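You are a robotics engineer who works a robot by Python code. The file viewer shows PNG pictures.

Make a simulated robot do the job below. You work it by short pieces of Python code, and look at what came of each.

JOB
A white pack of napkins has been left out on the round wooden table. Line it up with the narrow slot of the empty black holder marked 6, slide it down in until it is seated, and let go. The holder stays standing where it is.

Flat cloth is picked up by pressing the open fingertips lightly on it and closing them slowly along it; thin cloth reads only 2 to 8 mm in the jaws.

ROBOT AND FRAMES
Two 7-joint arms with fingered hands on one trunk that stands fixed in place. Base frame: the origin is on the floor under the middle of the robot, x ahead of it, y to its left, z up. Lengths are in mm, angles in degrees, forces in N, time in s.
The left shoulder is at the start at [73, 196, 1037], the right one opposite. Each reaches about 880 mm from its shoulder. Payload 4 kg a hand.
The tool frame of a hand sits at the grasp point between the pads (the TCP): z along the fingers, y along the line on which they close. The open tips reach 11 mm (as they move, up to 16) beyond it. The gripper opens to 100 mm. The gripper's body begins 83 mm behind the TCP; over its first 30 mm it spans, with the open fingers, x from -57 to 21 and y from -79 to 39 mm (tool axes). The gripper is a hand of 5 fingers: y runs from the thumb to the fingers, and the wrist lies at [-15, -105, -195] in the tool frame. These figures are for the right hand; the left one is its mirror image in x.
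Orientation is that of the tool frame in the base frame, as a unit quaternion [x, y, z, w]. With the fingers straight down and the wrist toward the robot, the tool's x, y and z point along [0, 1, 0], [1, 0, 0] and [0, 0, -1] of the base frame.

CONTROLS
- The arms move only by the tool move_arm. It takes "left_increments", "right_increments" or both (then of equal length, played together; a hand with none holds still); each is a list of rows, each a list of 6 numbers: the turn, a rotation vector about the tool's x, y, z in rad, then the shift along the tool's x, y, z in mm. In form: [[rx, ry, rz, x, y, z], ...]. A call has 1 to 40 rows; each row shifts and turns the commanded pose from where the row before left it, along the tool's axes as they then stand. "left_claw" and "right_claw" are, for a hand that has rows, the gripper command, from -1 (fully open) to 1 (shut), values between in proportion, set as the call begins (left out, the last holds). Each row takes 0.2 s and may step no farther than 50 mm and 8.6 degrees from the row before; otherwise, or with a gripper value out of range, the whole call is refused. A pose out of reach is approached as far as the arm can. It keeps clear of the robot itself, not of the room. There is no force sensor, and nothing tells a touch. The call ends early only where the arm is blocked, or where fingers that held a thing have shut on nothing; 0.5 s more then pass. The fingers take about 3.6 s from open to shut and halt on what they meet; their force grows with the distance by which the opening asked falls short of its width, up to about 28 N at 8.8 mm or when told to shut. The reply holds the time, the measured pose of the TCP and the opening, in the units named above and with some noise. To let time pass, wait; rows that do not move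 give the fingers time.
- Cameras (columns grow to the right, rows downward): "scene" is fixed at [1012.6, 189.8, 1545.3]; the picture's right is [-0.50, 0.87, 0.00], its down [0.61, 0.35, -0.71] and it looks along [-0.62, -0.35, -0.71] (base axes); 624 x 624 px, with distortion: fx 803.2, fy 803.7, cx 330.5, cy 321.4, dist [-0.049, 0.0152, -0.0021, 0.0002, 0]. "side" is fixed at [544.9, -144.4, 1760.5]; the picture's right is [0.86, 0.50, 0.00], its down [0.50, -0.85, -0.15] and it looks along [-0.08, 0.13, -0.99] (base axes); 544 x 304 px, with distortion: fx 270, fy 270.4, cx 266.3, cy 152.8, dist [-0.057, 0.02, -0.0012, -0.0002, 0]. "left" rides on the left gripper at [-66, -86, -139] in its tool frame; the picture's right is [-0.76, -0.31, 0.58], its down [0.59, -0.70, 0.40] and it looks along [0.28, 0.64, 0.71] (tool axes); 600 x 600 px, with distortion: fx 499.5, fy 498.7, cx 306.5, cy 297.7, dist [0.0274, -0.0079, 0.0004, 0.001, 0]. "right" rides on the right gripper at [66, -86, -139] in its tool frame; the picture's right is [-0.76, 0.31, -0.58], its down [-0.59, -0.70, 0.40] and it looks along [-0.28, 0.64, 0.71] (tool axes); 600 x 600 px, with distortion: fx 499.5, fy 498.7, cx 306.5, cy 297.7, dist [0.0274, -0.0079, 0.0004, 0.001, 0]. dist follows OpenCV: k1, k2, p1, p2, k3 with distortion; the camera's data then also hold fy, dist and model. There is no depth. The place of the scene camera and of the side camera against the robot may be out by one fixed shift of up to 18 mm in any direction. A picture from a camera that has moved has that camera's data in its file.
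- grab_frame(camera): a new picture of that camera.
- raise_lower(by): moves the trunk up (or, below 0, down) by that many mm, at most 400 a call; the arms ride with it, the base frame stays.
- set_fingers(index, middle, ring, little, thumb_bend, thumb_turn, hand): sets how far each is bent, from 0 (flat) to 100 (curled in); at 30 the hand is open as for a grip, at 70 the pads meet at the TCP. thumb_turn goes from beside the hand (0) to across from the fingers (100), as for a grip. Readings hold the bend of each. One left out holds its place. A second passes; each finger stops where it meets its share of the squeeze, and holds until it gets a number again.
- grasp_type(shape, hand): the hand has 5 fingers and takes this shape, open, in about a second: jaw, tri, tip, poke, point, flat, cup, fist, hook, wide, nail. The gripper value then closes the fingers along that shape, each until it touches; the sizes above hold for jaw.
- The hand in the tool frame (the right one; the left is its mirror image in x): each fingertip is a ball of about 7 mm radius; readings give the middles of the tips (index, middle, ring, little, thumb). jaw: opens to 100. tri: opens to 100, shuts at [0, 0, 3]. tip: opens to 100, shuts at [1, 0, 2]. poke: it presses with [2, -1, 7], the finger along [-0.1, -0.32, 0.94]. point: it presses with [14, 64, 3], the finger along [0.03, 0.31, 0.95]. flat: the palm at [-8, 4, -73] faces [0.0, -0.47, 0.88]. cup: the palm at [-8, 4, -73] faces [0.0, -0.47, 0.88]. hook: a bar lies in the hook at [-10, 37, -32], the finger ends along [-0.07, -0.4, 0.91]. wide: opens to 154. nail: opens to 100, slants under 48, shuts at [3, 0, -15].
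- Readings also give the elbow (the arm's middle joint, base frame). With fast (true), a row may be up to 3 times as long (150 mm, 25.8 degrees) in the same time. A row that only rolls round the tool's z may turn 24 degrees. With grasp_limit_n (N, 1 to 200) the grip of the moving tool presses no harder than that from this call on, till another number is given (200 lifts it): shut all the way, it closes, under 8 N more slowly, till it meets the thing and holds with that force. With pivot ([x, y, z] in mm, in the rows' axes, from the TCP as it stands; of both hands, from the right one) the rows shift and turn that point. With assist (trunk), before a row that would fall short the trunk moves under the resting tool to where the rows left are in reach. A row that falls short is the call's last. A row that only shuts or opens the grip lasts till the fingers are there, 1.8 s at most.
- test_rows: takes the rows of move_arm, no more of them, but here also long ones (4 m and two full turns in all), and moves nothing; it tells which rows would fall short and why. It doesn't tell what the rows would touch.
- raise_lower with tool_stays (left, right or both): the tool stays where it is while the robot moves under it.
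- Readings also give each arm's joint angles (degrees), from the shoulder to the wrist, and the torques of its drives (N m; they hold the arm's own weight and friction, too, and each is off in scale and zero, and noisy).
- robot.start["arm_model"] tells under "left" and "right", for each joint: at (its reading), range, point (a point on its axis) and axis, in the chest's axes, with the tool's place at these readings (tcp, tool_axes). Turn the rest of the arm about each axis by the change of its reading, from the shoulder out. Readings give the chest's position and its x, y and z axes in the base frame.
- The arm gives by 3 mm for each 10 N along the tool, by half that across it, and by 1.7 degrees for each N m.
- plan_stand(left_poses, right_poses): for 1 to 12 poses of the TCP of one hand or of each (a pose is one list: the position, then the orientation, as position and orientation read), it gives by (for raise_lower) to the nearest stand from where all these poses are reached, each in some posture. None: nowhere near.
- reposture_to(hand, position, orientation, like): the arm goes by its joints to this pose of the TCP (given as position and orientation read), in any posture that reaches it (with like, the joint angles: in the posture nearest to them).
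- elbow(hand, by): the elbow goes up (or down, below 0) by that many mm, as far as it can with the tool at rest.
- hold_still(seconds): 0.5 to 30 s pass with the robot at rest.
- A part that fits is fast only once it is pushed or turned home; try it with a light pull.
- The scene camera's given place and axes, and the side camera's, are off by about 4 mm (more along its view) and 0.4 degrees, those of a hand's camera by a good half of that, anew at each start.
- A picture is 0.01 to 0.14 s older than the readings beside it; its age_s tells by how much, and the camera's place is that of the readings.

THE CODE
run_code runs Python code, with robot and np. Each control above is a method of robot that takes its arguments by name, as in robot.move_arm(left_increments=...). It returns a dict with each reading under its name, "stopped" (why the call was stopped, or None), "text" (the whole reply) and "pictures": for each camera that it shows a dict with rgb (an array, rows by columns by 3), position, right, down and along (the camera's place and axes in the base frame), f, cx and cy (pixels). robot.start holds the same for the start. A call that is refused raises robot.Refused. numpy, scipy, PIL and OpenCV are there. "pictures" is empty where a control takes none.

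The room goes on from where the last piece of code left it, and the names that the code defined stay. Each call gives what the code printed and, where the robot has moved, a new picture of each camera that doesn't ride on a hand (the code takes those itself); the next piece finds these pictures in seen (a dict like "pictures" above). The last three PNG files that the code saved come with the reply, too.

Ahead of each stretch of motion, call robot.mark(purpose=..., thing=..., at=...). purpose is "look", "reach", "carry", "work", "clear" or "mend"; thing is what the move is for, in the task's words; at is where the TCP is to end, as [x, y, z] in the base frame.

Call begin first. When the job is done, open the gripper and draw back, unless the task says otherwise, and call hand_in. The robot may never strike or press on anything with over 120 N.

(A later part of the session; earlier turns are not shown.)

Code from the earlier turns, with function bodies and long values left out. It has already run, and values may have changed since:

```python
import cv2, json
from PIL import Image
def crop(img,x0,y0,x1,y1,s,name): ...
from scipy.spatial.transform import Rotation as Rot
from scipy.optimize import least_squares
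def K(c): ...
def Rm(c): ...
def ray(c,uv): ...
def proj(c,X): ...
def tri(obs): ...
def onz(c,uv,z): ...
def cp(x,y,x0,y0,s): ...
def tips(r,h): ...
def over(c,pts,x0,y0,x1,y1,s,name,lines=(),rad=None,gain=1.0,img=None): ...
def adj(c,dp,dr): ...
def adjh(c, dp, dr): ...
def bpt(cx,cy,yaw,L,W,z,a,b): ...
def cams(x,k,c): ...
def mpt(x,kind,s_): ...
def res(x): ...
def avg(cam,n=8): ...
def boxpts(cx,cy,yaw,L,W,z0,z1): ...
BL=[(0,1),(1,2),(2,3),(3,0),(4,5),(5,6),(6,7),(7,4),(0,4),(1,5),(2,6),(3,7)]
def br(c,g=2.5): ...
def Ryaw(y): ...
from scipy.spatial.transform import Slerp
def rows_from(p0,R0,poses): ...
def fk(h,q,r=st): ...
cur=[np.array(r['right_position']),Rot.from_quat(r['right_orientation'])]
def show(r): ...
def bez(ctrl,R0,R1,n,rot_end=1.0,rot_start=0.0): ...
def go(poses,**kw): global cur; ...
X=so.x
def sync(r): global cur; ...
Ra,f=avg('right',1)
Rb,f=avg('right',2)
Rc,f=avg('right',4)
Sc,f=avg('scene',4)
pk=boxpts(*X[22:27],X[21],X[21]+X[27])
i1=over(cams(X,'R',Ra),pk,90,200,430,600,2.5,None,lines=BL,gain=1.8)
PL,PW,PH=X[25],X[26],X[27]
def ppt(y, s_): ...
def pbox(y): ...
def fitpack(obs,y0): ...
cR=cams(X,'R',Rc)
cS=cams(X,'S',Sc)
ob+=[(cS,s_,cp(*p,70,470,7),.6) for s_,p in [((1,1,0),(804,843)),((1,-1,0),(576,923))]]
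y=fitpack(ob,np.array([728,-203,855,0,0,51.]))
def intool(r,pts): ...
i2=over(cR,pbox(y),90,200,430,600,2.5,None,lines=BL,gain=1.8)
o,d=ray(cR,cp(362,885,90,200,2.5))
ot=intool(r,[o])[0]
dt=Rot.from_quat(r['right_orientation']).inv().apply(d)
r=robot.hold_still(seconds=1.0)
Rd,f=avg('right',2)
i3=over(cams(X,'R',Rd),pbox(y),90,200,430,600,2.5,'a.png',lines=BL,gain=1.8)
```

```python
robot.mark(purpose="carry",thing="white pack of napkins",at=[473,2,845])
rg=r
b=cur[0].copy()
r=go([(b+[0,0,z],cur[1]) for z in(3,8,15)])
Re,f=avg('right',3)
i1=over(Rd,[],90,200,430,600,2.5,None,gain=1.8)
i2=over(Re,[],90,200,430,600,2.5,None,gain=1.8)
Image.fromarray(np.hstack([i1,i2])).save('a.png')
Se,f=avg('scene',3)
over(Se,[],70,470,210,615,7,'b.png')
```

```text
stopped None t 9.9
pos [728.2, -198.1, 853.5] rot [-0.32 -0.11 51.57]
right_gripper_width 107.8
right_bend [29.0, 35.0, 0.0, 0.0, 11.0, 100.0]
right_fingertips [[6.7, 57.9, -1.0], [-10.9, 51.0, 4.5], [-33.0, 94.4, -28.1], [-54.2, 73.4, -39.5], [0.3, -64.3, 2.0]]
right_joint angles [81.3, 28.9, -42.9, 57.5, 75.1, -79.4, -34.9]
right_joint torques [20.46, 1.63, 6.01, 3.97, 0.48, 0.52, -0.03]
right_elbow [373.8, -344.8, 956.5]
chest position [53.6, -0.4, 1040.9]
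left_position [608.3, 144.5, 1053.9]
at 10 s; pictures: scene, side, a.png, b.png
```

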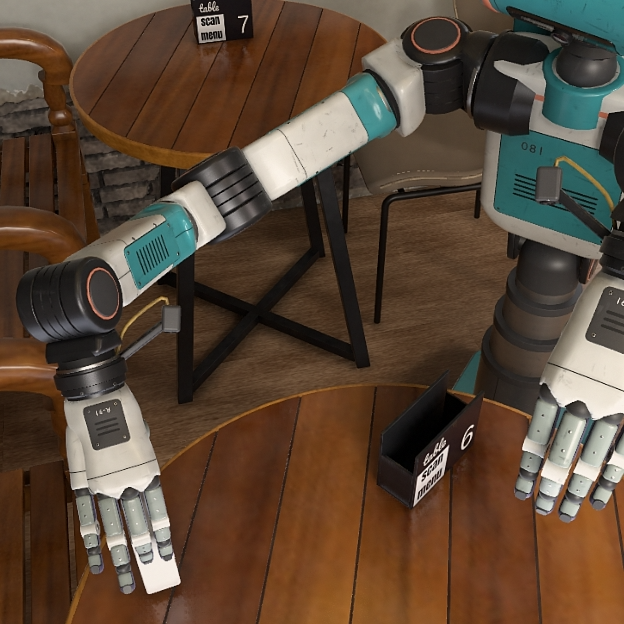

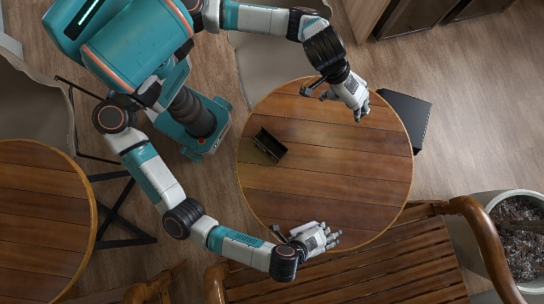

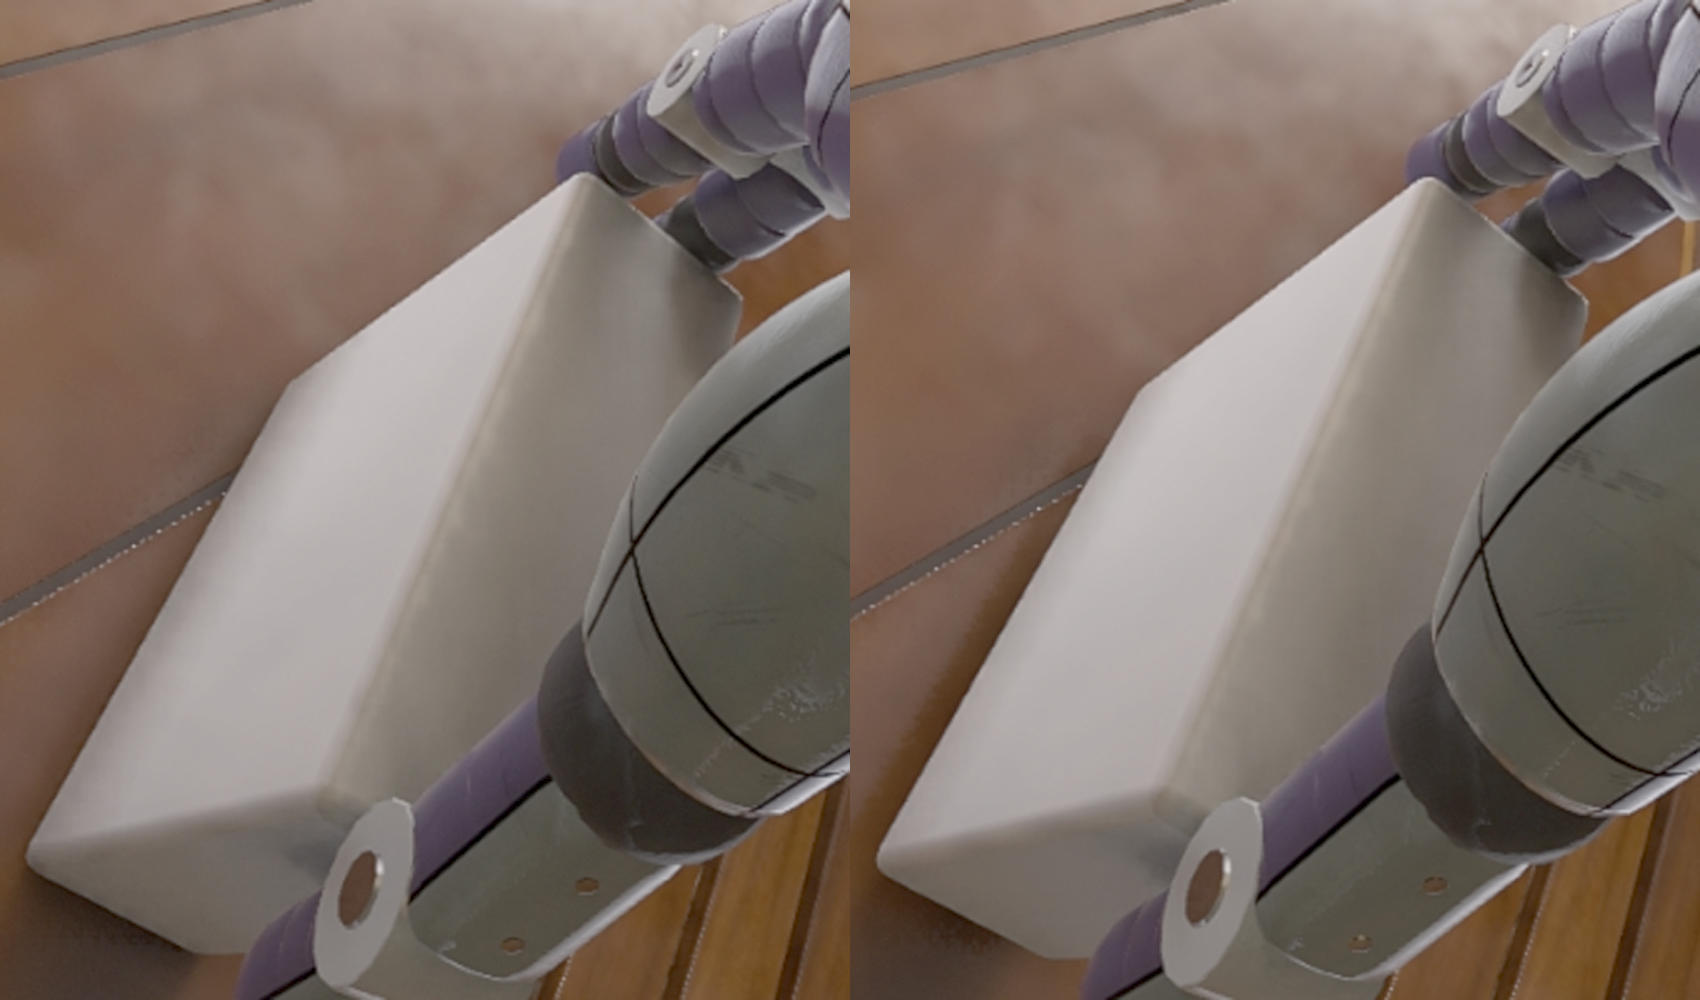

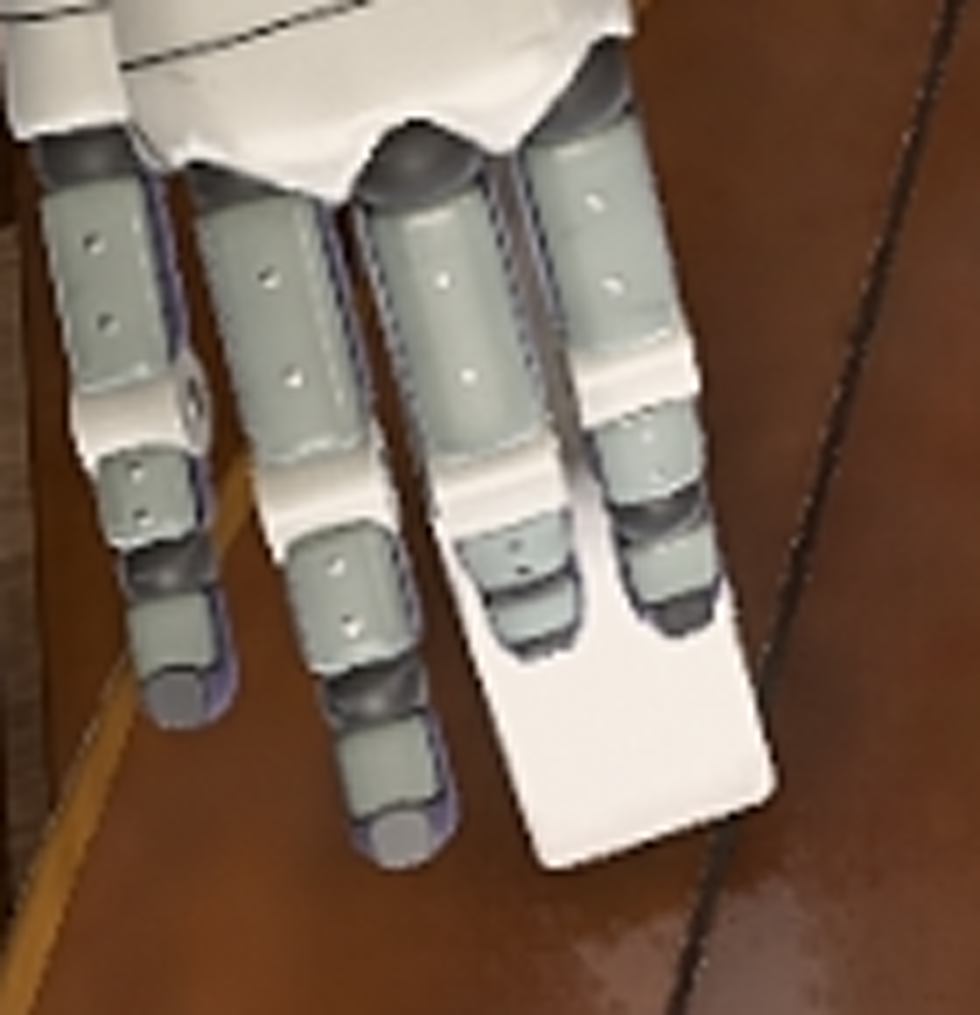

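```python
sync(r)
Rh=Ryaw(X[30]-0.7)
hv=np.array([X[28],X[29],963])-Rh.apply([-4.6,-4.5,0])
path=bez([cur[0],cur[0]+[-10,10,100],[600,-90,992],hv],cur[1],Rh,20,rot_end=.95,rot_start=.05)
rw=np.array(rows_from(*cur,path));print(np.linalg.norm(rw[:,3:],axis=1),np.degrees(np.linalg.norm(rw[:,:3],axis=1)))
cl=np.array([[np.linalg.norm(p[:2]-hv[:2]),p[2]-92-849.5] for p,_ in path]);print(cl.T)
t=robot.test_rows(right_increments=rw.tolist())['text'];print(t)
if t.startswith('every') and cl[cl[:,0]<140,1].min()>15:
    r=go(path)
    Rf,f=avg('right',4);Sf,f=avg('scene',6);Df,f=avg('side',4);Lf,f=avg('left',1)
    Image.fromarray(Rf['rgb']).save('a.png')
    over(Sf,[],360,270,510,520,5,'b.png',gain=1.5)
```

```text
[ 8.29 11.57 14.47 17.02 19.2  21.02 22.48 23.58 24.31 24.68 24.68 24.31 23.59 22.49 21.04 19.22 17.03 14.49 11.57  8.3 ] [0.   0.23 2.76 3.24 3.66 4.01 4.29 4.49 4.63 4.7  4.7  4.63 4.49 4.29 4.01 3.66 3.24 2.76 0.23 0.  ]
[[319.99 316.81 311.04 301.94 289.19 272.98 253.83 232.44 209.47 185.55 161.26 137.1  113.55  91.06  70.03  50.87  33.94  19.59   8.16   0.  ]
 [-79.84 -68.72 -55.45 -41.08 -26.73 -13.36  -1.59   8.31  16.25  22.31  26.62  29.34  30.68  30.85  30.09  28.65  26.81  24.83  22.97  21.5 ]]
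every row is in reach
right fingertips at the last pose, as now bent (base frame): [[534.0, -3.0, 965.0], [523.0, -20.0, 959.0], [562.0, -50.0, 992.0], [537.0, -66.0, 1004.0], [414.0, 16.0, 962.0]]
stopped None t 14.4
pos [475.6, 1.7, 965.9] rot [  0.     0.   -12.18]
right_gripper_width 107.8
right_bend [29.0, 35.0, 0.0, 0.0, 11.0, 100.0]
right_fingertips [[6.7, 57.9, -1.0], [-10.9, 51.0, 4.5], [-33.0, 94.4, -28.1], [-54.2, 73.4, -39.5], [0.3, -64.3, 2.0]]
right_joint angles [109.3, 22.6, -76.2, 120.3, 69.4, -111.8, 101.9]
right_joint torques [15.65, 0.96, 7.73, -1.66, -0.74, -0.28, -0.09]
right_elbow [395.7, -299.4, 1096.3]
chest position [54.5, -0.5, 1039.5]
left_position [608.9, 144.5, 1053.3]
at 14 s; pictures: scene, side, a.png, b.png
```

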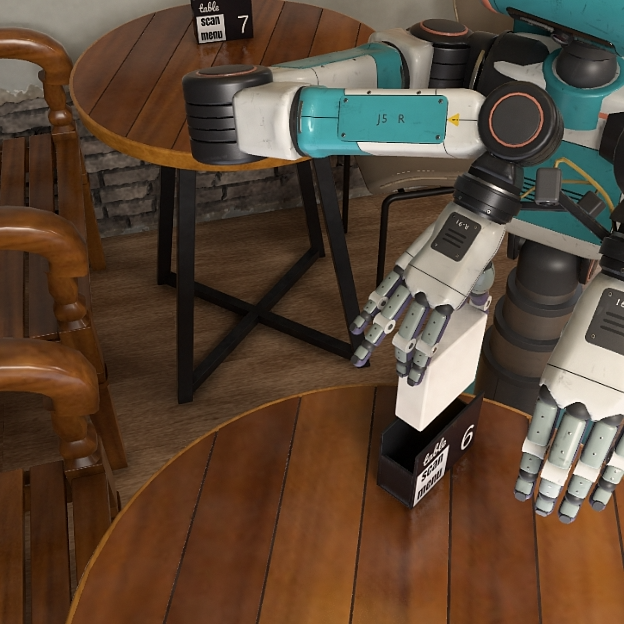

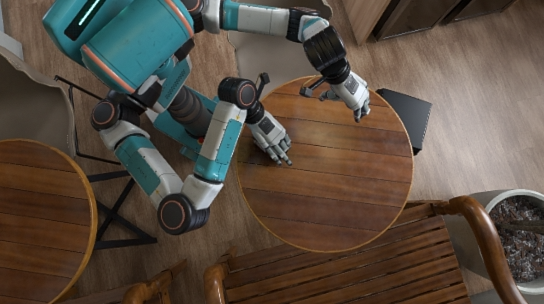

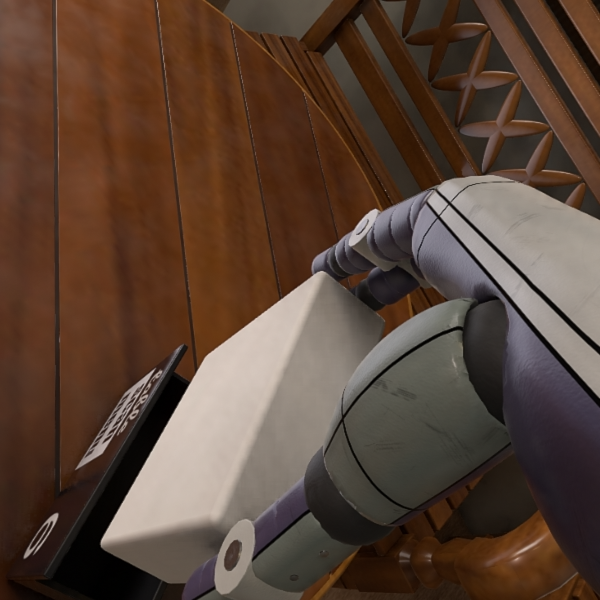

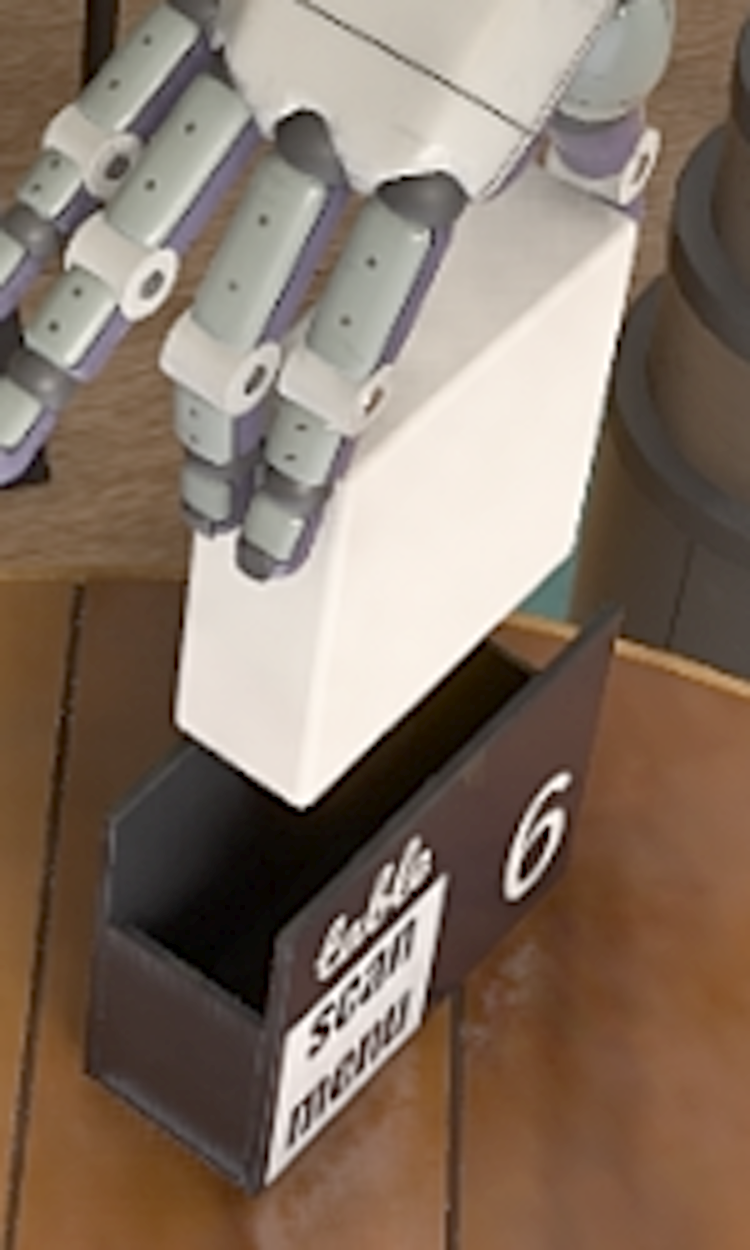

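```python
rh=r
hb=boxpts(*X[28:33],X[21],X[21]+X[33])
over(Rf,[],0,330,240,600,4,'a.png',img=br(Rf,1.9))
over(cams(X,'R',Rf),hb,0,330,240,600,4,'b.png',img=br(Rf,1.9),lines=BL)
over(Rf,[],90,255,400,600,3,'c.png',gain=1.2)
```

```text
at 14 s; pictures: a.png, b.png, c.png
```

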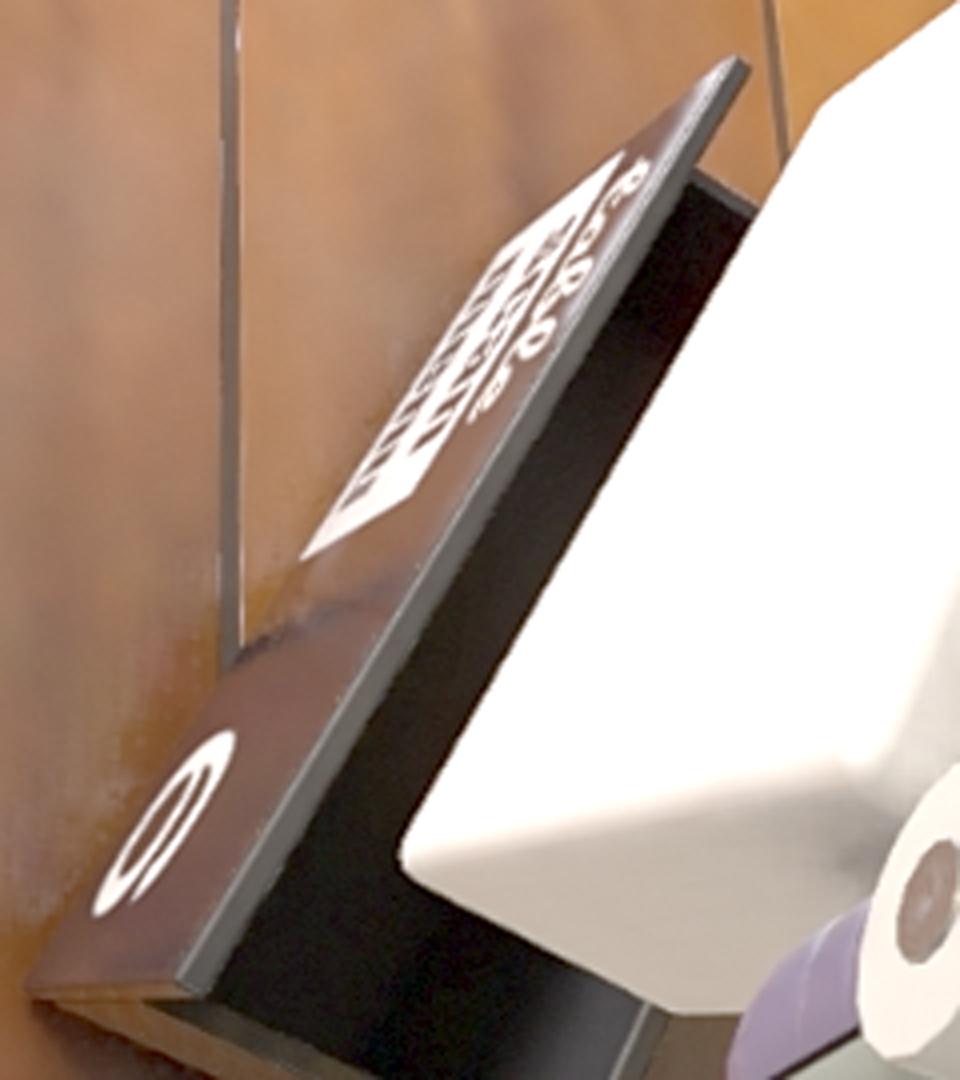

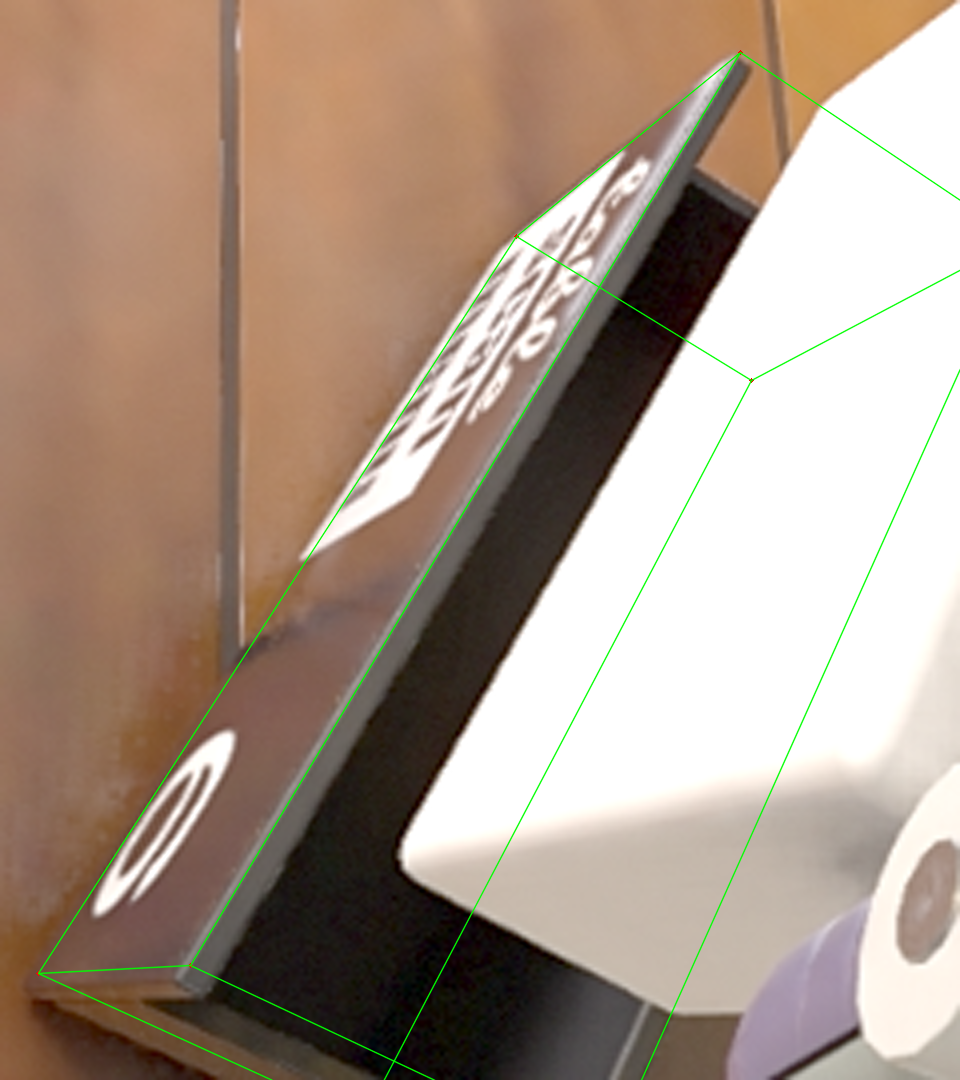

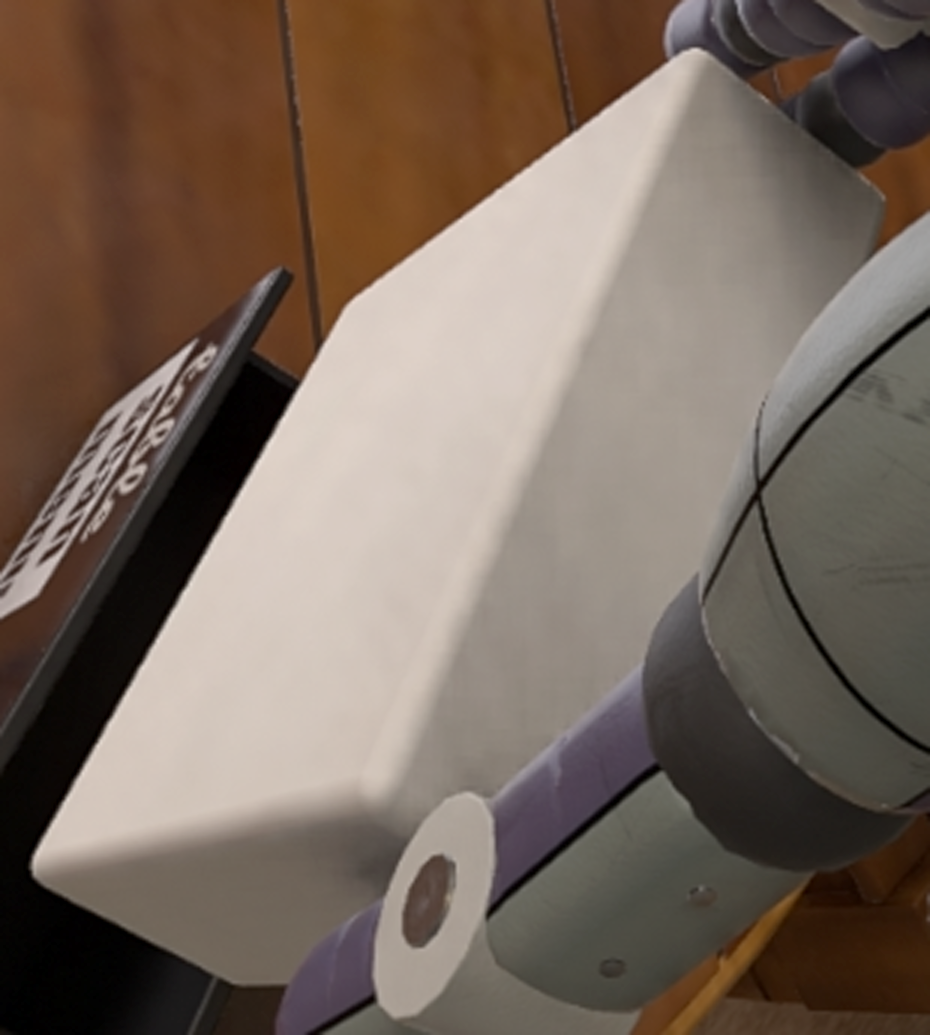

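```python
OB2=[]
for s_,p in [((1,1,1),(735,52)),((-1,1,1),(175,980)),((-1,1,0),(24,991)),((1,1,0),(505,240))]: OB2.append(('R',Rf,'hold',s_,cp(*p,0,330,4),.7 if s_[2] else 1.2))
for s_,p in [((1,1,1),(694,41)),((1,-1,1),(890,198)),((-1,1,1),(368,788)),((1,1,0),(349,303)),((-1,1,0),(24,876)),((-1,-1,0),(236,987))]: OB2.append(('R',Rf,'held',s_,cp(*p,90,255,3),1.5))
for s_,p in [((1,1,0),(302,814)),((1,-1,0),(172,725)),((-1,1,0),(574,551)),((-1,1,1),(639,221)),((1,1,1),(343,481))]: OB2.append(('S',Sf,'held',s_,cp(*p,360,270,5),.6))
def ppt2(x,s_): 
    y=x[34:40];return y[:3]+Rot.from_euler('xyz',y[3:6],degrees=True).apply([s_[0]*x[25]/2,s_[1]*x[26]/2,(s_[2]-1)*x[27]])
def cam2(x,k,c):
    c=cams(x,k,c)
    return adj(c,x[40:43],x[43:46]) if k=='R' else c
def res2(x):
    r=[res(x[:34]),x[40:43]/1.0,x[43:46]/.2]
    for k,c,kind,s_,uv,sg in OB2: r.append((proj(cam2(x,k,c),ppt2(x,s_) if kind=='held' else mpt(x,kind,s_))[0]-uv)/sg)
    return np.concatenate(r)
so=least_squares(res2,np.r_[X,471,-2,979,0,0,-12,np.zeros(6)]);Z=so.x
print(Z[:21]);print(Z[21:34]);print(Z[34:]);print(so.fun[-2*len(OB2):].reshape(-1,2).T)
def inhold(x,p): return Rot.from_euler('z',-x[30],degrees=True).apply(np.array(p)-[x[28],x[29],x[21]])
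def rel(x): return inhold(x,[ppt2(x,(a,b,z)) for z in(0,1) for a,b in((-1,-1),(1,-1),(1,1),(-1,1))])
print(rel(Z))
C=np.linalg.inv(so.jac.T@so.jac);J=np.array([(rel(Z+1e-3*e)[:4].mean(0)-rel(Z)[:4].mean(0))/1e-3 for e in np.eye(len(Z))]).T
print('bottom centre',rel(Z)[:4].mean(0),'sd',np.sqrt(np.diag(J@C@J.T)),'top centre',rel(Z)[4:].mean(0))
cR=cam2(Z,'R',Rf)
for nm,p in [('inner +',(206,995)),('inner + far',(752,67)),('inner -',(643,1010)),('outer -',(668,1020))]: print(nm,inhold(Z,onz(cR,cp(*p,0,330,4),Z[21]+Z[33])))
for nm,p in [('end far outer',(725,187)),('end far inner',(718,200)),('end near outer',(260,1057)),('end near inner',(280,1037))]: print(nm,inhold(Z,onz(cR,cp(*p,0,330,4),Z[21]+62)))
print('tips',inhold(Z,tips(rh,'right')))
```

```text
[  1.91 -11.52   2.85  -0.83   0.9   -2.89  -0.05   0.11   0.21   1.    -1.94   3.15  -0.14  -0.03  -0.18   0.35   1.09   0.13   0.    -0.05  -0.15]
[ 750.89  731.72 -197.74   51.49   97.43   34.78  104.21  470.63   -1.96  -11.68  124.13   50.76   98.93]
[471.81  -2.04 978.14  -0.55   0.62 -12.75   0.01  -0.51  -0.02  -0.04  -0.18  -0.07]
[[-0.65  0.13  0.03  0.79  0.72  0.52 -0.07 -0.85 -0.7   0.54 -0.52  0.06 -0.15  0.16  0.44]
 [ 0.48 -0.04 -0.68 -0.2  -0.21 -0.01  0.48  1.   -0.88 -0.13 -0.08 -0.2   0.22 -0.75  1.29]]
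[[-49.   -17.29 123.74]
 [ 48.4  -19.11 122.68]
 [ 49.05  15.67 122.35]
 [-48.36  17.48 123.41]
 [-47.85 -16.31 227.94]
 [ 49.55 -18.13 226.88]
 [ 50.2   16.64 226.55]
 [-47.21  18.46 227.61]]
bottom centre [  0.02  -0.81 123.05] sd [0.34 0.4  0.77] top centre [  1.17   0.16 227.25]
inner + [-62.17  21.89  98.93]
inner + far [61.9  22.06 98.93]
inner - [-46.53 -22.43  98.93]
outer - [-46.31 -25.73  98.93]
end far outer [62.24  9.12 62.  ]
end far inner [59.74  9.06 62.  ]
end near outer [-62.49   5.67  62.  ]
end near inner [-59.98   4.74  62.  ]
tips [[ 62.08  10.79 216.01]
 [ 55.03  -6.74 210.51]
 [ 98.24 -29.22 243.11]
 [ 77.06 -50.24 254.51]
 [-60.17   5.45 213.01]]
at 14 s; pictures: none, as the robot has not moved
```

```python
sync(rh)
Rt=cur[1];Rp=Rot.from_euler('xyz',Z[37:40],degrees=True)
Rtp=Rt.inv()*Rp; ptop=Rt.inv().apply(Z[34:37]-cur[0])
Ri=Rot.from_euler('z',Z[30],degrees=True)*Rtp.inv()
def tcp_for(hb): return np.array([Z[28],Z[29],Z[21]+hb+Z[27]])-Ri.apply(ptop)
print(tcp_for(123),tcp_for(3),(Ri*Ryaw(0).inv()).as_euler('xyz',degrees=True))
robot.mark(purpose="carry",thing="white pack of napkins",at=[float(a) for a in tcp_for(3)])
sl=Slerp([0,1],Rot.concatenate([Rt,Ri]))
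path=[(tcp_for(h),sl(min(1,(i+1)/2))) for i,h in enumerate([118,111,104,97,89,80,70,60,50,40,30,21,14])]
t=robot.test_rows(right_increments=rows_from(*cur,path))['text'];print(t)
if t.startswith('every'):
    r=go(path)
    Rg_,f=avg('right',3);Sg,f=avg('scene',4)
    def packnow(r):
        R=Rot.from_quat(r['right_orientation']);top=np.array(r['right_position'])+R.apply(ptop)
        return np.array([top+(R*Rtp).apply([a*Z[25]/2,b*Z[26]/2,(z-1)*Z[27]]) for z in(0,1) for a,b in((-1,-1),(1,-1),(1,1),(-1,1))])
    print(inhold(Z,packnow(r)))
    hb=boxpts(*Z[28:33],Z[21],Z[21]+Z[33]);BL2=BL+[(a+8,b+8) for a,b in BL]
    over(cam2(Z,'R',Rg_),np.vstack([hb,packnow(r)]),0,200,430,600,2.5,'a.png',gain=1.5,lines=BL2)
    over(cam2(Z,'S',Sg),np.vstack([hb,packnow(r)]),350,350,510,520,6,'b.png',gain=1.5,lines=BL2)
```

```text
[474.5    1.94 965.94] [474.5    1.94 845.94] [  0.54  -0.63 -11.12]
every row is in reach
right fingertips at the last pose, as now bent (base frame): [[533.0, -2.0, 856.0], [522.0, -19.0, 850.0], [561.0, -49.0, 883.0], [536.0, -65.0, 895.0], [412.0, 15.0, 852.0]]
stopped None t 17.3
pos [474.3, 1.2, 854.8] rot [  0.55  -0.6  -11.61]
right_gripper_width 107.8
right_bend [29.0, 35.0, 0.0, 0.0, 11.0, 100.0]
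right_fingertips [[6.7, 57.9, -1.0], [-10.9, 51.0, 4.5], [-33.0, 94.4, -28.1], [-54.2, 73.4, -39.5], [0.3, -64.3, 2.0]]
right_joint angles [108.3, 24.1, -95.7, 125.6, 59.8, -97.9, 112.0]
right_joint torques [14.79, 0.91, 7.64, -0.44, -0.9, -0.43, -0.03]
right_elbow [395.4, -307.4, 1080.6]
chest position [53.9, -0.3, 1042.0]
left_position [608.7, 144.4, 1053.5]
[[-49.   -17.69  11.89]
 [ 48.42 -18.53  11.83]
 [ 48.72  16.25  11.83]
 [-48.7   17.09  11.89]
 [-48.94 -17.71 116.1 ]
 [ 48.48 -18.55 116.04]
 [ 48.78  16.23 116.05]
 [-48.64  17.07 116.1 ]]
at 17 s; pictures: scene, side, a.png, b.png
```

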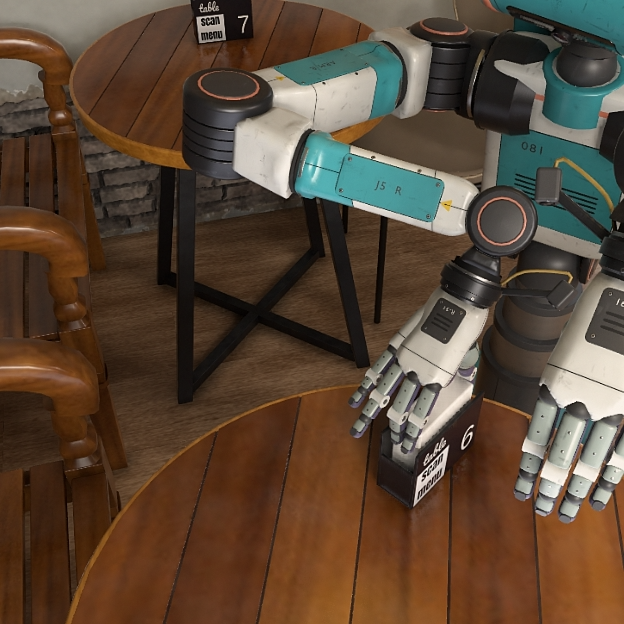

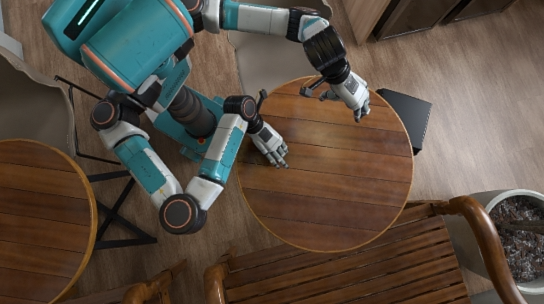

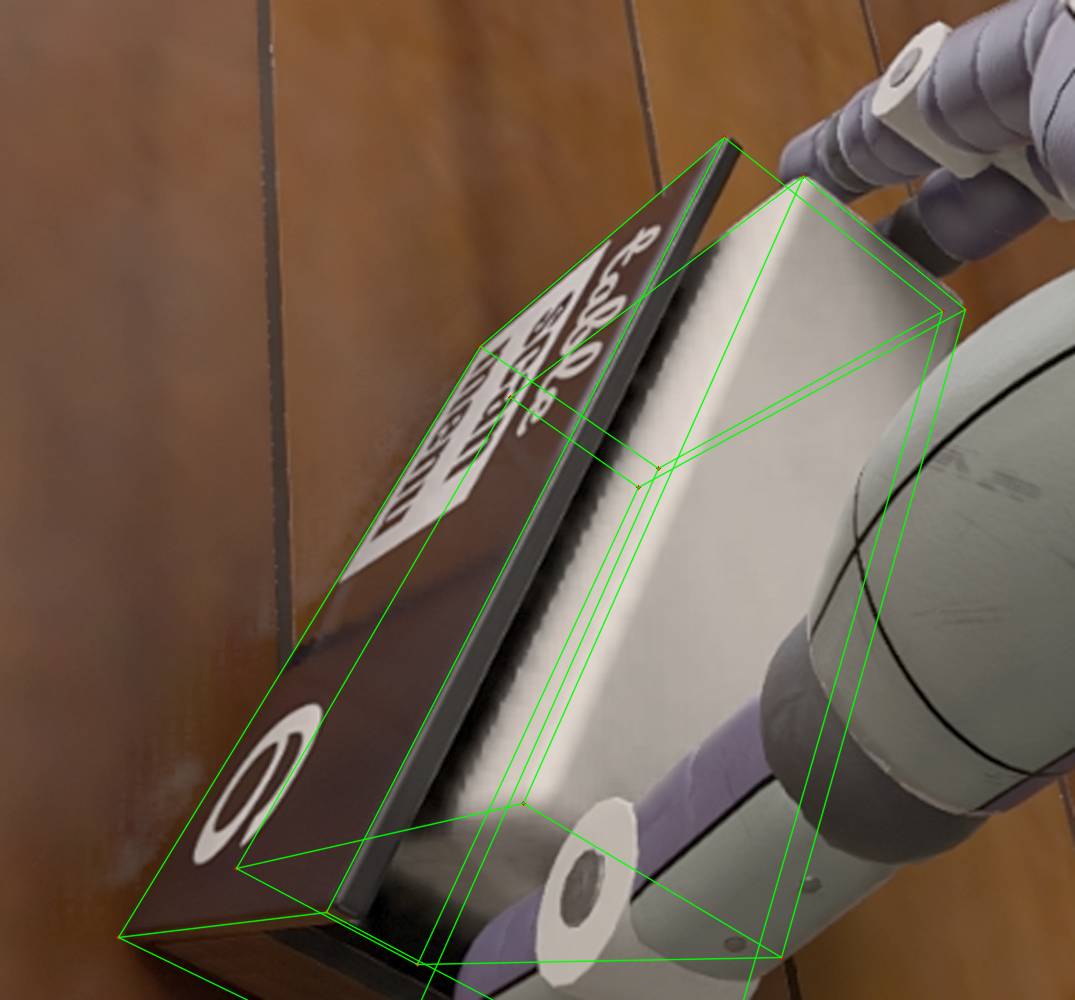

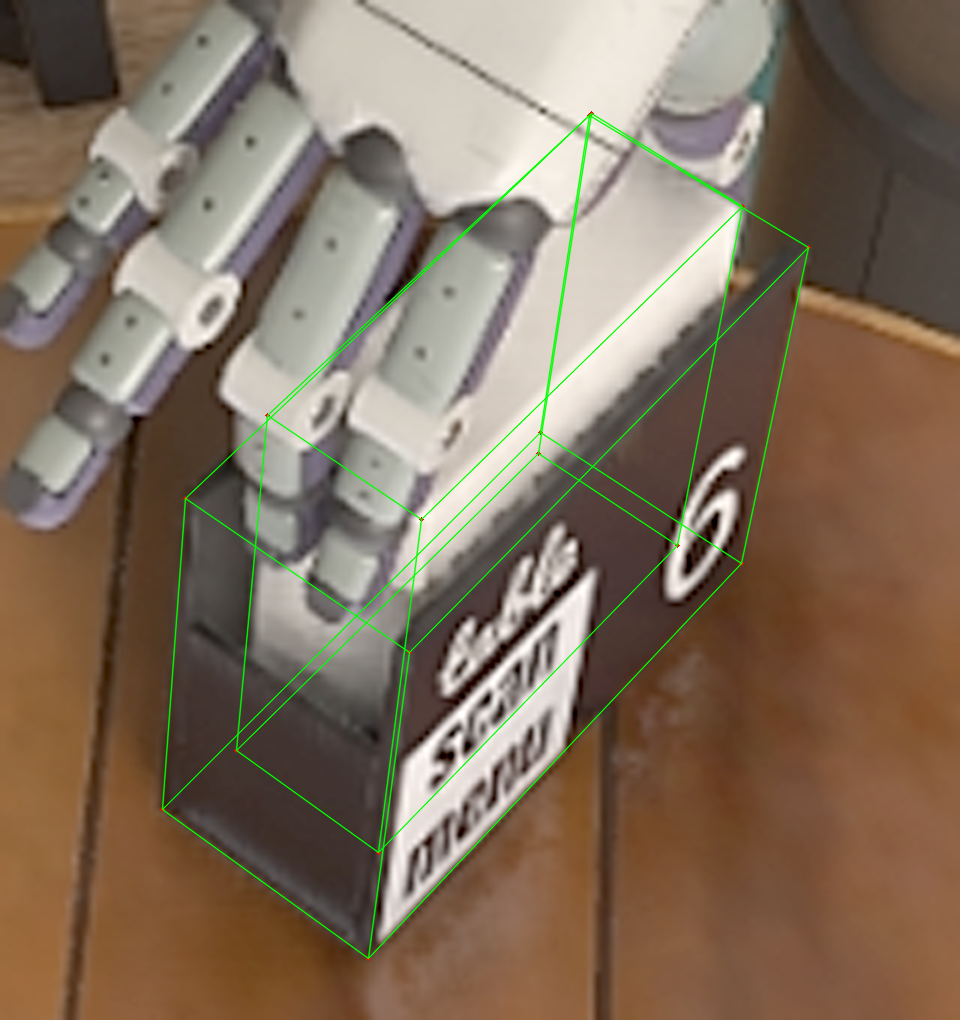

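```python
sync(r);b=cur[0].copy();rbef=r
r=go([(b+[0,0.3*z/10,-z],cur[1]) for z in(3,5.5,7.5,9,10)])
print('asked z',cur[0][2]);print(inhold(Z,packnow(r))[:4])
Rh_,f=avg('right',3)
over(cam2(Z,'R',Rh_),np.vstack([hb,packnow(r)]),0,200,430,600,2.5,'a.png',gain=1.5,lines=BL2)
```

```text
stopped None t 18.5
pos [473.5, 2.7, 845.5] rot [  0.46  -0.52 -11.61]
right_gripper_width 107.8
right_bend [29.0, 35.0, 0.0, 0.0, 10.0, 100.0]
right_fingertips [[6.7, 57.9, -1.0], [-10.9, 51.0, 4.5], [-33.0, 94.4, -28.1], [-54.2, 73.4, -39.5], [0.3, -64.3, 2.0]]
right_joint angles [107.3, 23.9, -96.5, 125.6, 58.4, -97.6, 112.4]
right_joint torques [15.05, -0.02, 7.44, -0.59, -0.6, -0.37, -0.11]
right_elbow [395.4, -306.0, 1077.2]
chest position [53.9, -0.2, 1042.0]
left_position [608.7, 144.5, 1053.5]
asked z 844.8
[[-50.21 -16.53   2.69]
 [ 47.22 -17.37   2.51]
 [ 47.52  17.41   2.46]
 [-49.91  18.25   2.64]]
at 19 s; pictures: scene, side, a.png
```

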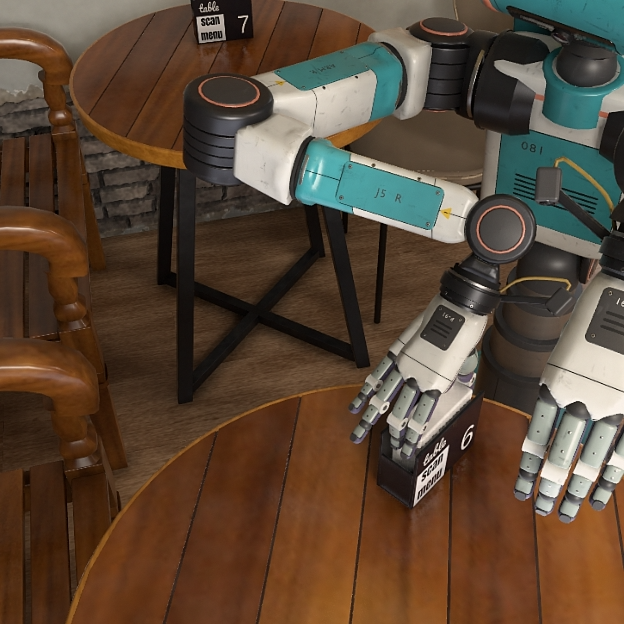

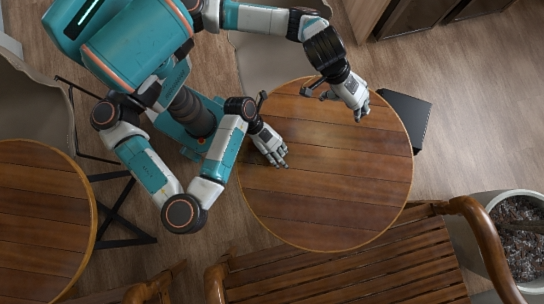

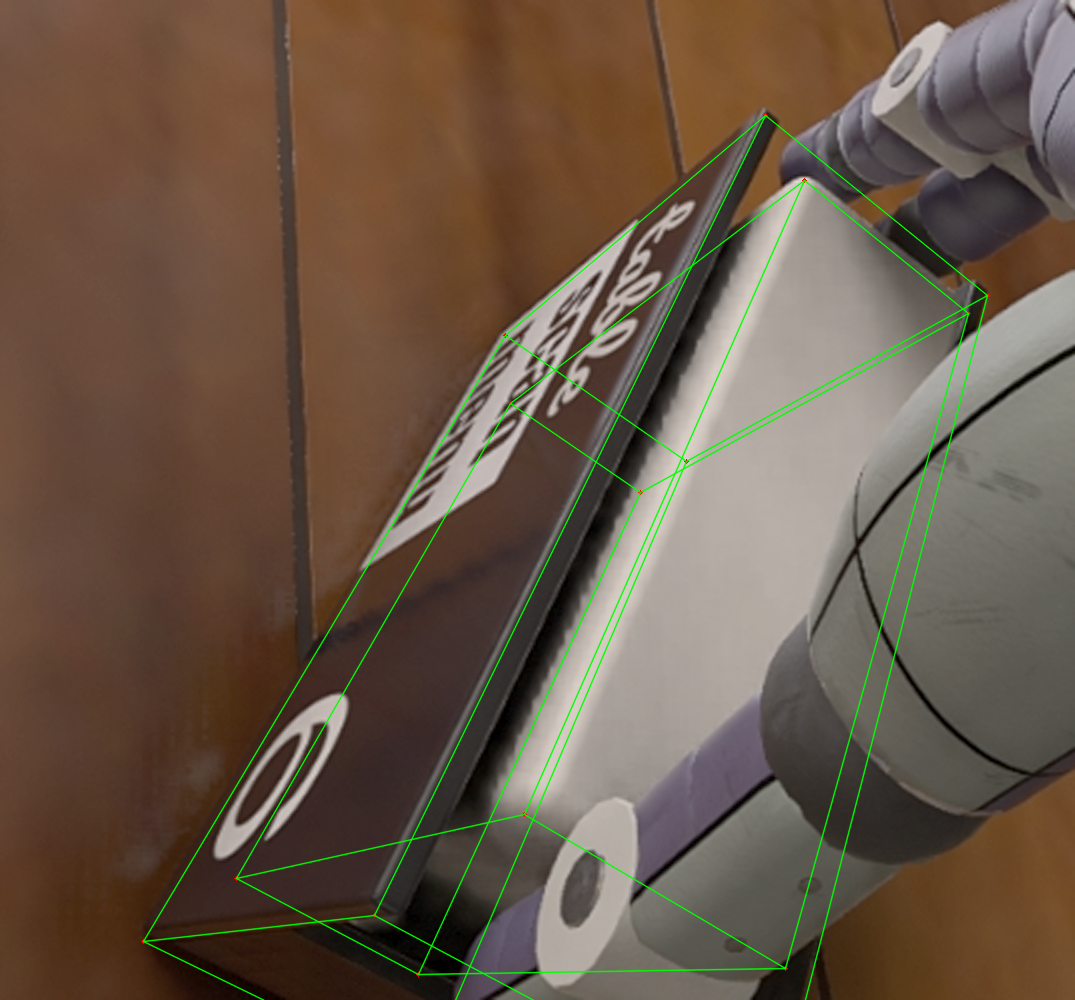

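```python
robot.mark(purpose="work",thing="seat the pack of napkins in the holder marked 6",at=[float(a) for a in cur[0]-[0,0,2]])
b=cur[0].copy()
r=go([(b+[0,0,-z],cur[1]) for z in(1,2)])
print('asked z',cur[0][2]);print(inhold(Z,packnow(r))[:4])
Ri_,f=avg('right',3)
Image.fromarray(np.hstack([over(c,[],60,220,420,600,2.5,None,gain=1.5) for c in(Rh_,Ri_)])).save('a.png')
def shift(a,b,x0,y0,x1,y1):
    A=cv2.cvtColor(a['f32'],cv2.COLOR_RGB2GRAY)[y0:y1,x0:x1];B=cv2.cvtColor(b['f32'],cv2.COLOR_RGB2GRAY)[y0:y1,x0:x1]
    w=np.eye(2,3,dtype=np.float32);_,w=cv2.findTransformECC(A,B,w,cv2.MOTION_TRANSLATION);return w[:,2]
print('six',shift(Rh_,Ri_,75,465,150,555),'pack corner',shift(Rh_,Ri_,310,262,345,295))
```

```text
stopped None t 19.4
pos [476.1, 1.5, 844.7] rot [  0.53  -0.44 -11.45]
right_gripper_width 108.4
right_bend [29.0, 35.0, 0.0, 0.0, 10.0, 100.0]
right_fingertips [[6.7, 57.9, -1.0], [-10.9, 51.0, 4.5], [-33.0, 94.4, -28.1], [-54.2, 73.4, -39.5], [0.0, -65.2, 1.9]]
right_joint angles [107.2, 24.0, -96.5, 125.4, 58.4, -97.4, 112.2]
right_joint torques [13.4, 0.69, 6.41, 0.02, -0.52, -0.37, -0.01]
right_elbow [395.5, -308.5, 1074.8]
chest position [53.7, -0.3, 1042.0]
left_position [608.6, 144.4, 1053.6]
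asked z 842.8
[[-47.5  -17.21   1.94]
 [ 49.93 -17.77   1.61]
 [ 50.13  17.01   1.6 ]
 [-47.3   17.57   1.93]]
six [0.36 1.94] pack corner [0.1  0.15]
at 19 s; pictures: scene, side, a.png
```

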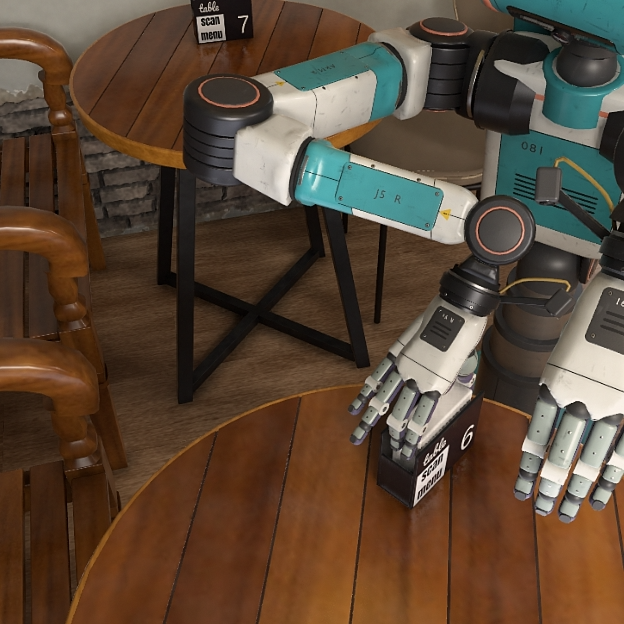

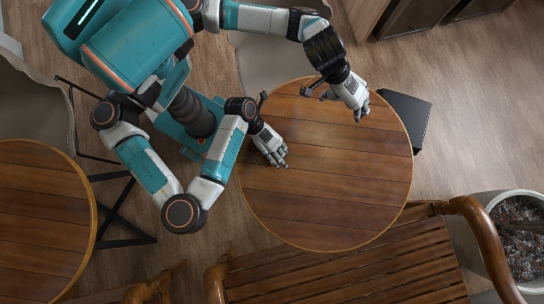

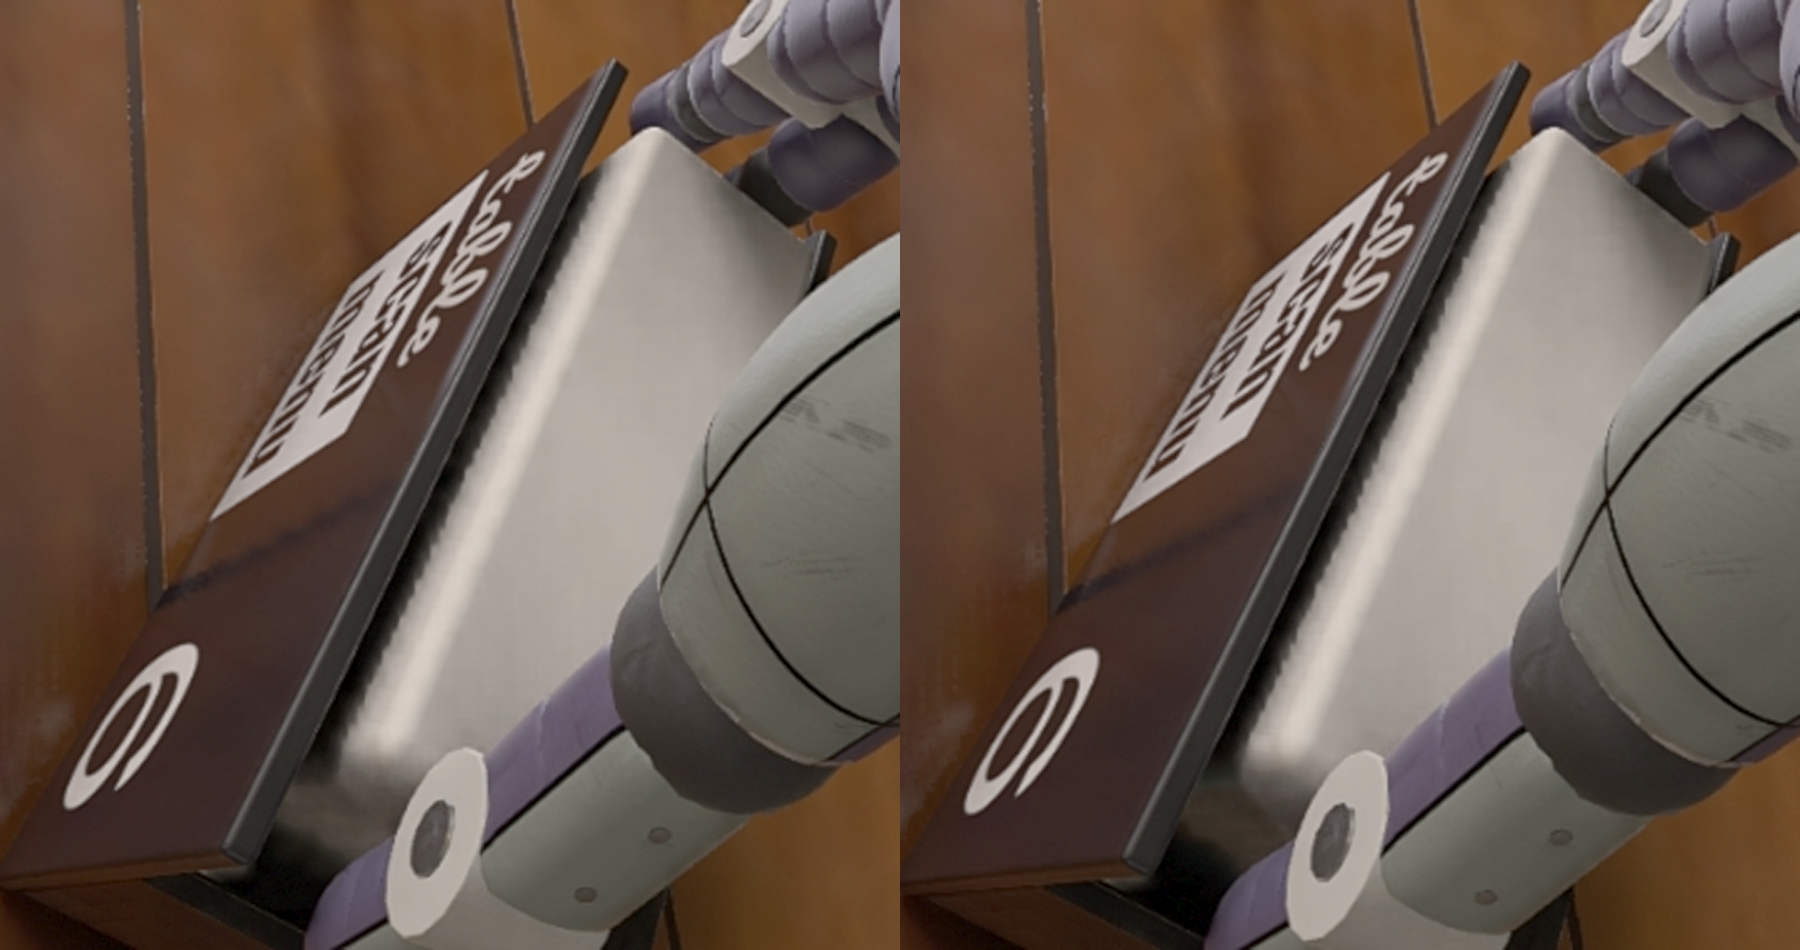

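```python
endp=np.array([490,-110,990.])
robot.mark(purpose="clear",thing="white pack of napkins",at=endp.tolist())
r=robot.set_fingers(index=20,middle=20,thumb_bend=10,hand='right');show(r)
Rj,f=avg('right',2)
print(inhold(Z,tips(r,'right')))
over(Rj,[],60,200,420,600,2.5,'a.png',gain=1.5)
```

```text
stopped None t 20.7
pos [475.5, 2.2, 842.3] rot [  0.46  -0.52 -11.45]
right_gripper_width 126.9
right_bend [20.0, 20.0, 0.0, 0.0, 18.0, 100.0]
right_fingertips [[8.6, 69.2, -7.3], [-10.9, 72.9, -0.8], [-33.0, 94.4, -28.1], [-54.2, 73.4, -39.5], [-6.7, -72.2, -2.1]]
right_joint angles [107.1, 24.0, -96.7, 125.6, 58.1, -97.5, 112.5]
right_joint torques [14.98, 0.18, 7.57, -0.48, -0.81, -0.44, -0.04]
right_elbow [395.5, -308.5, 1074.8]
chest position [53.9, -0.2, 1042.0]
left_position [608.7, 144.5, 1053.6]
[[ 73.02  13.89  99.41]
 [ 76.86  -5.54  92.79]
 [ 98.21 -27.77 120.1 ]
 [ 77.19 -49.15 131.14]
 [-68.26  -1.95  92.79]]
at 21 s; pictures: scene, side, a.png
```

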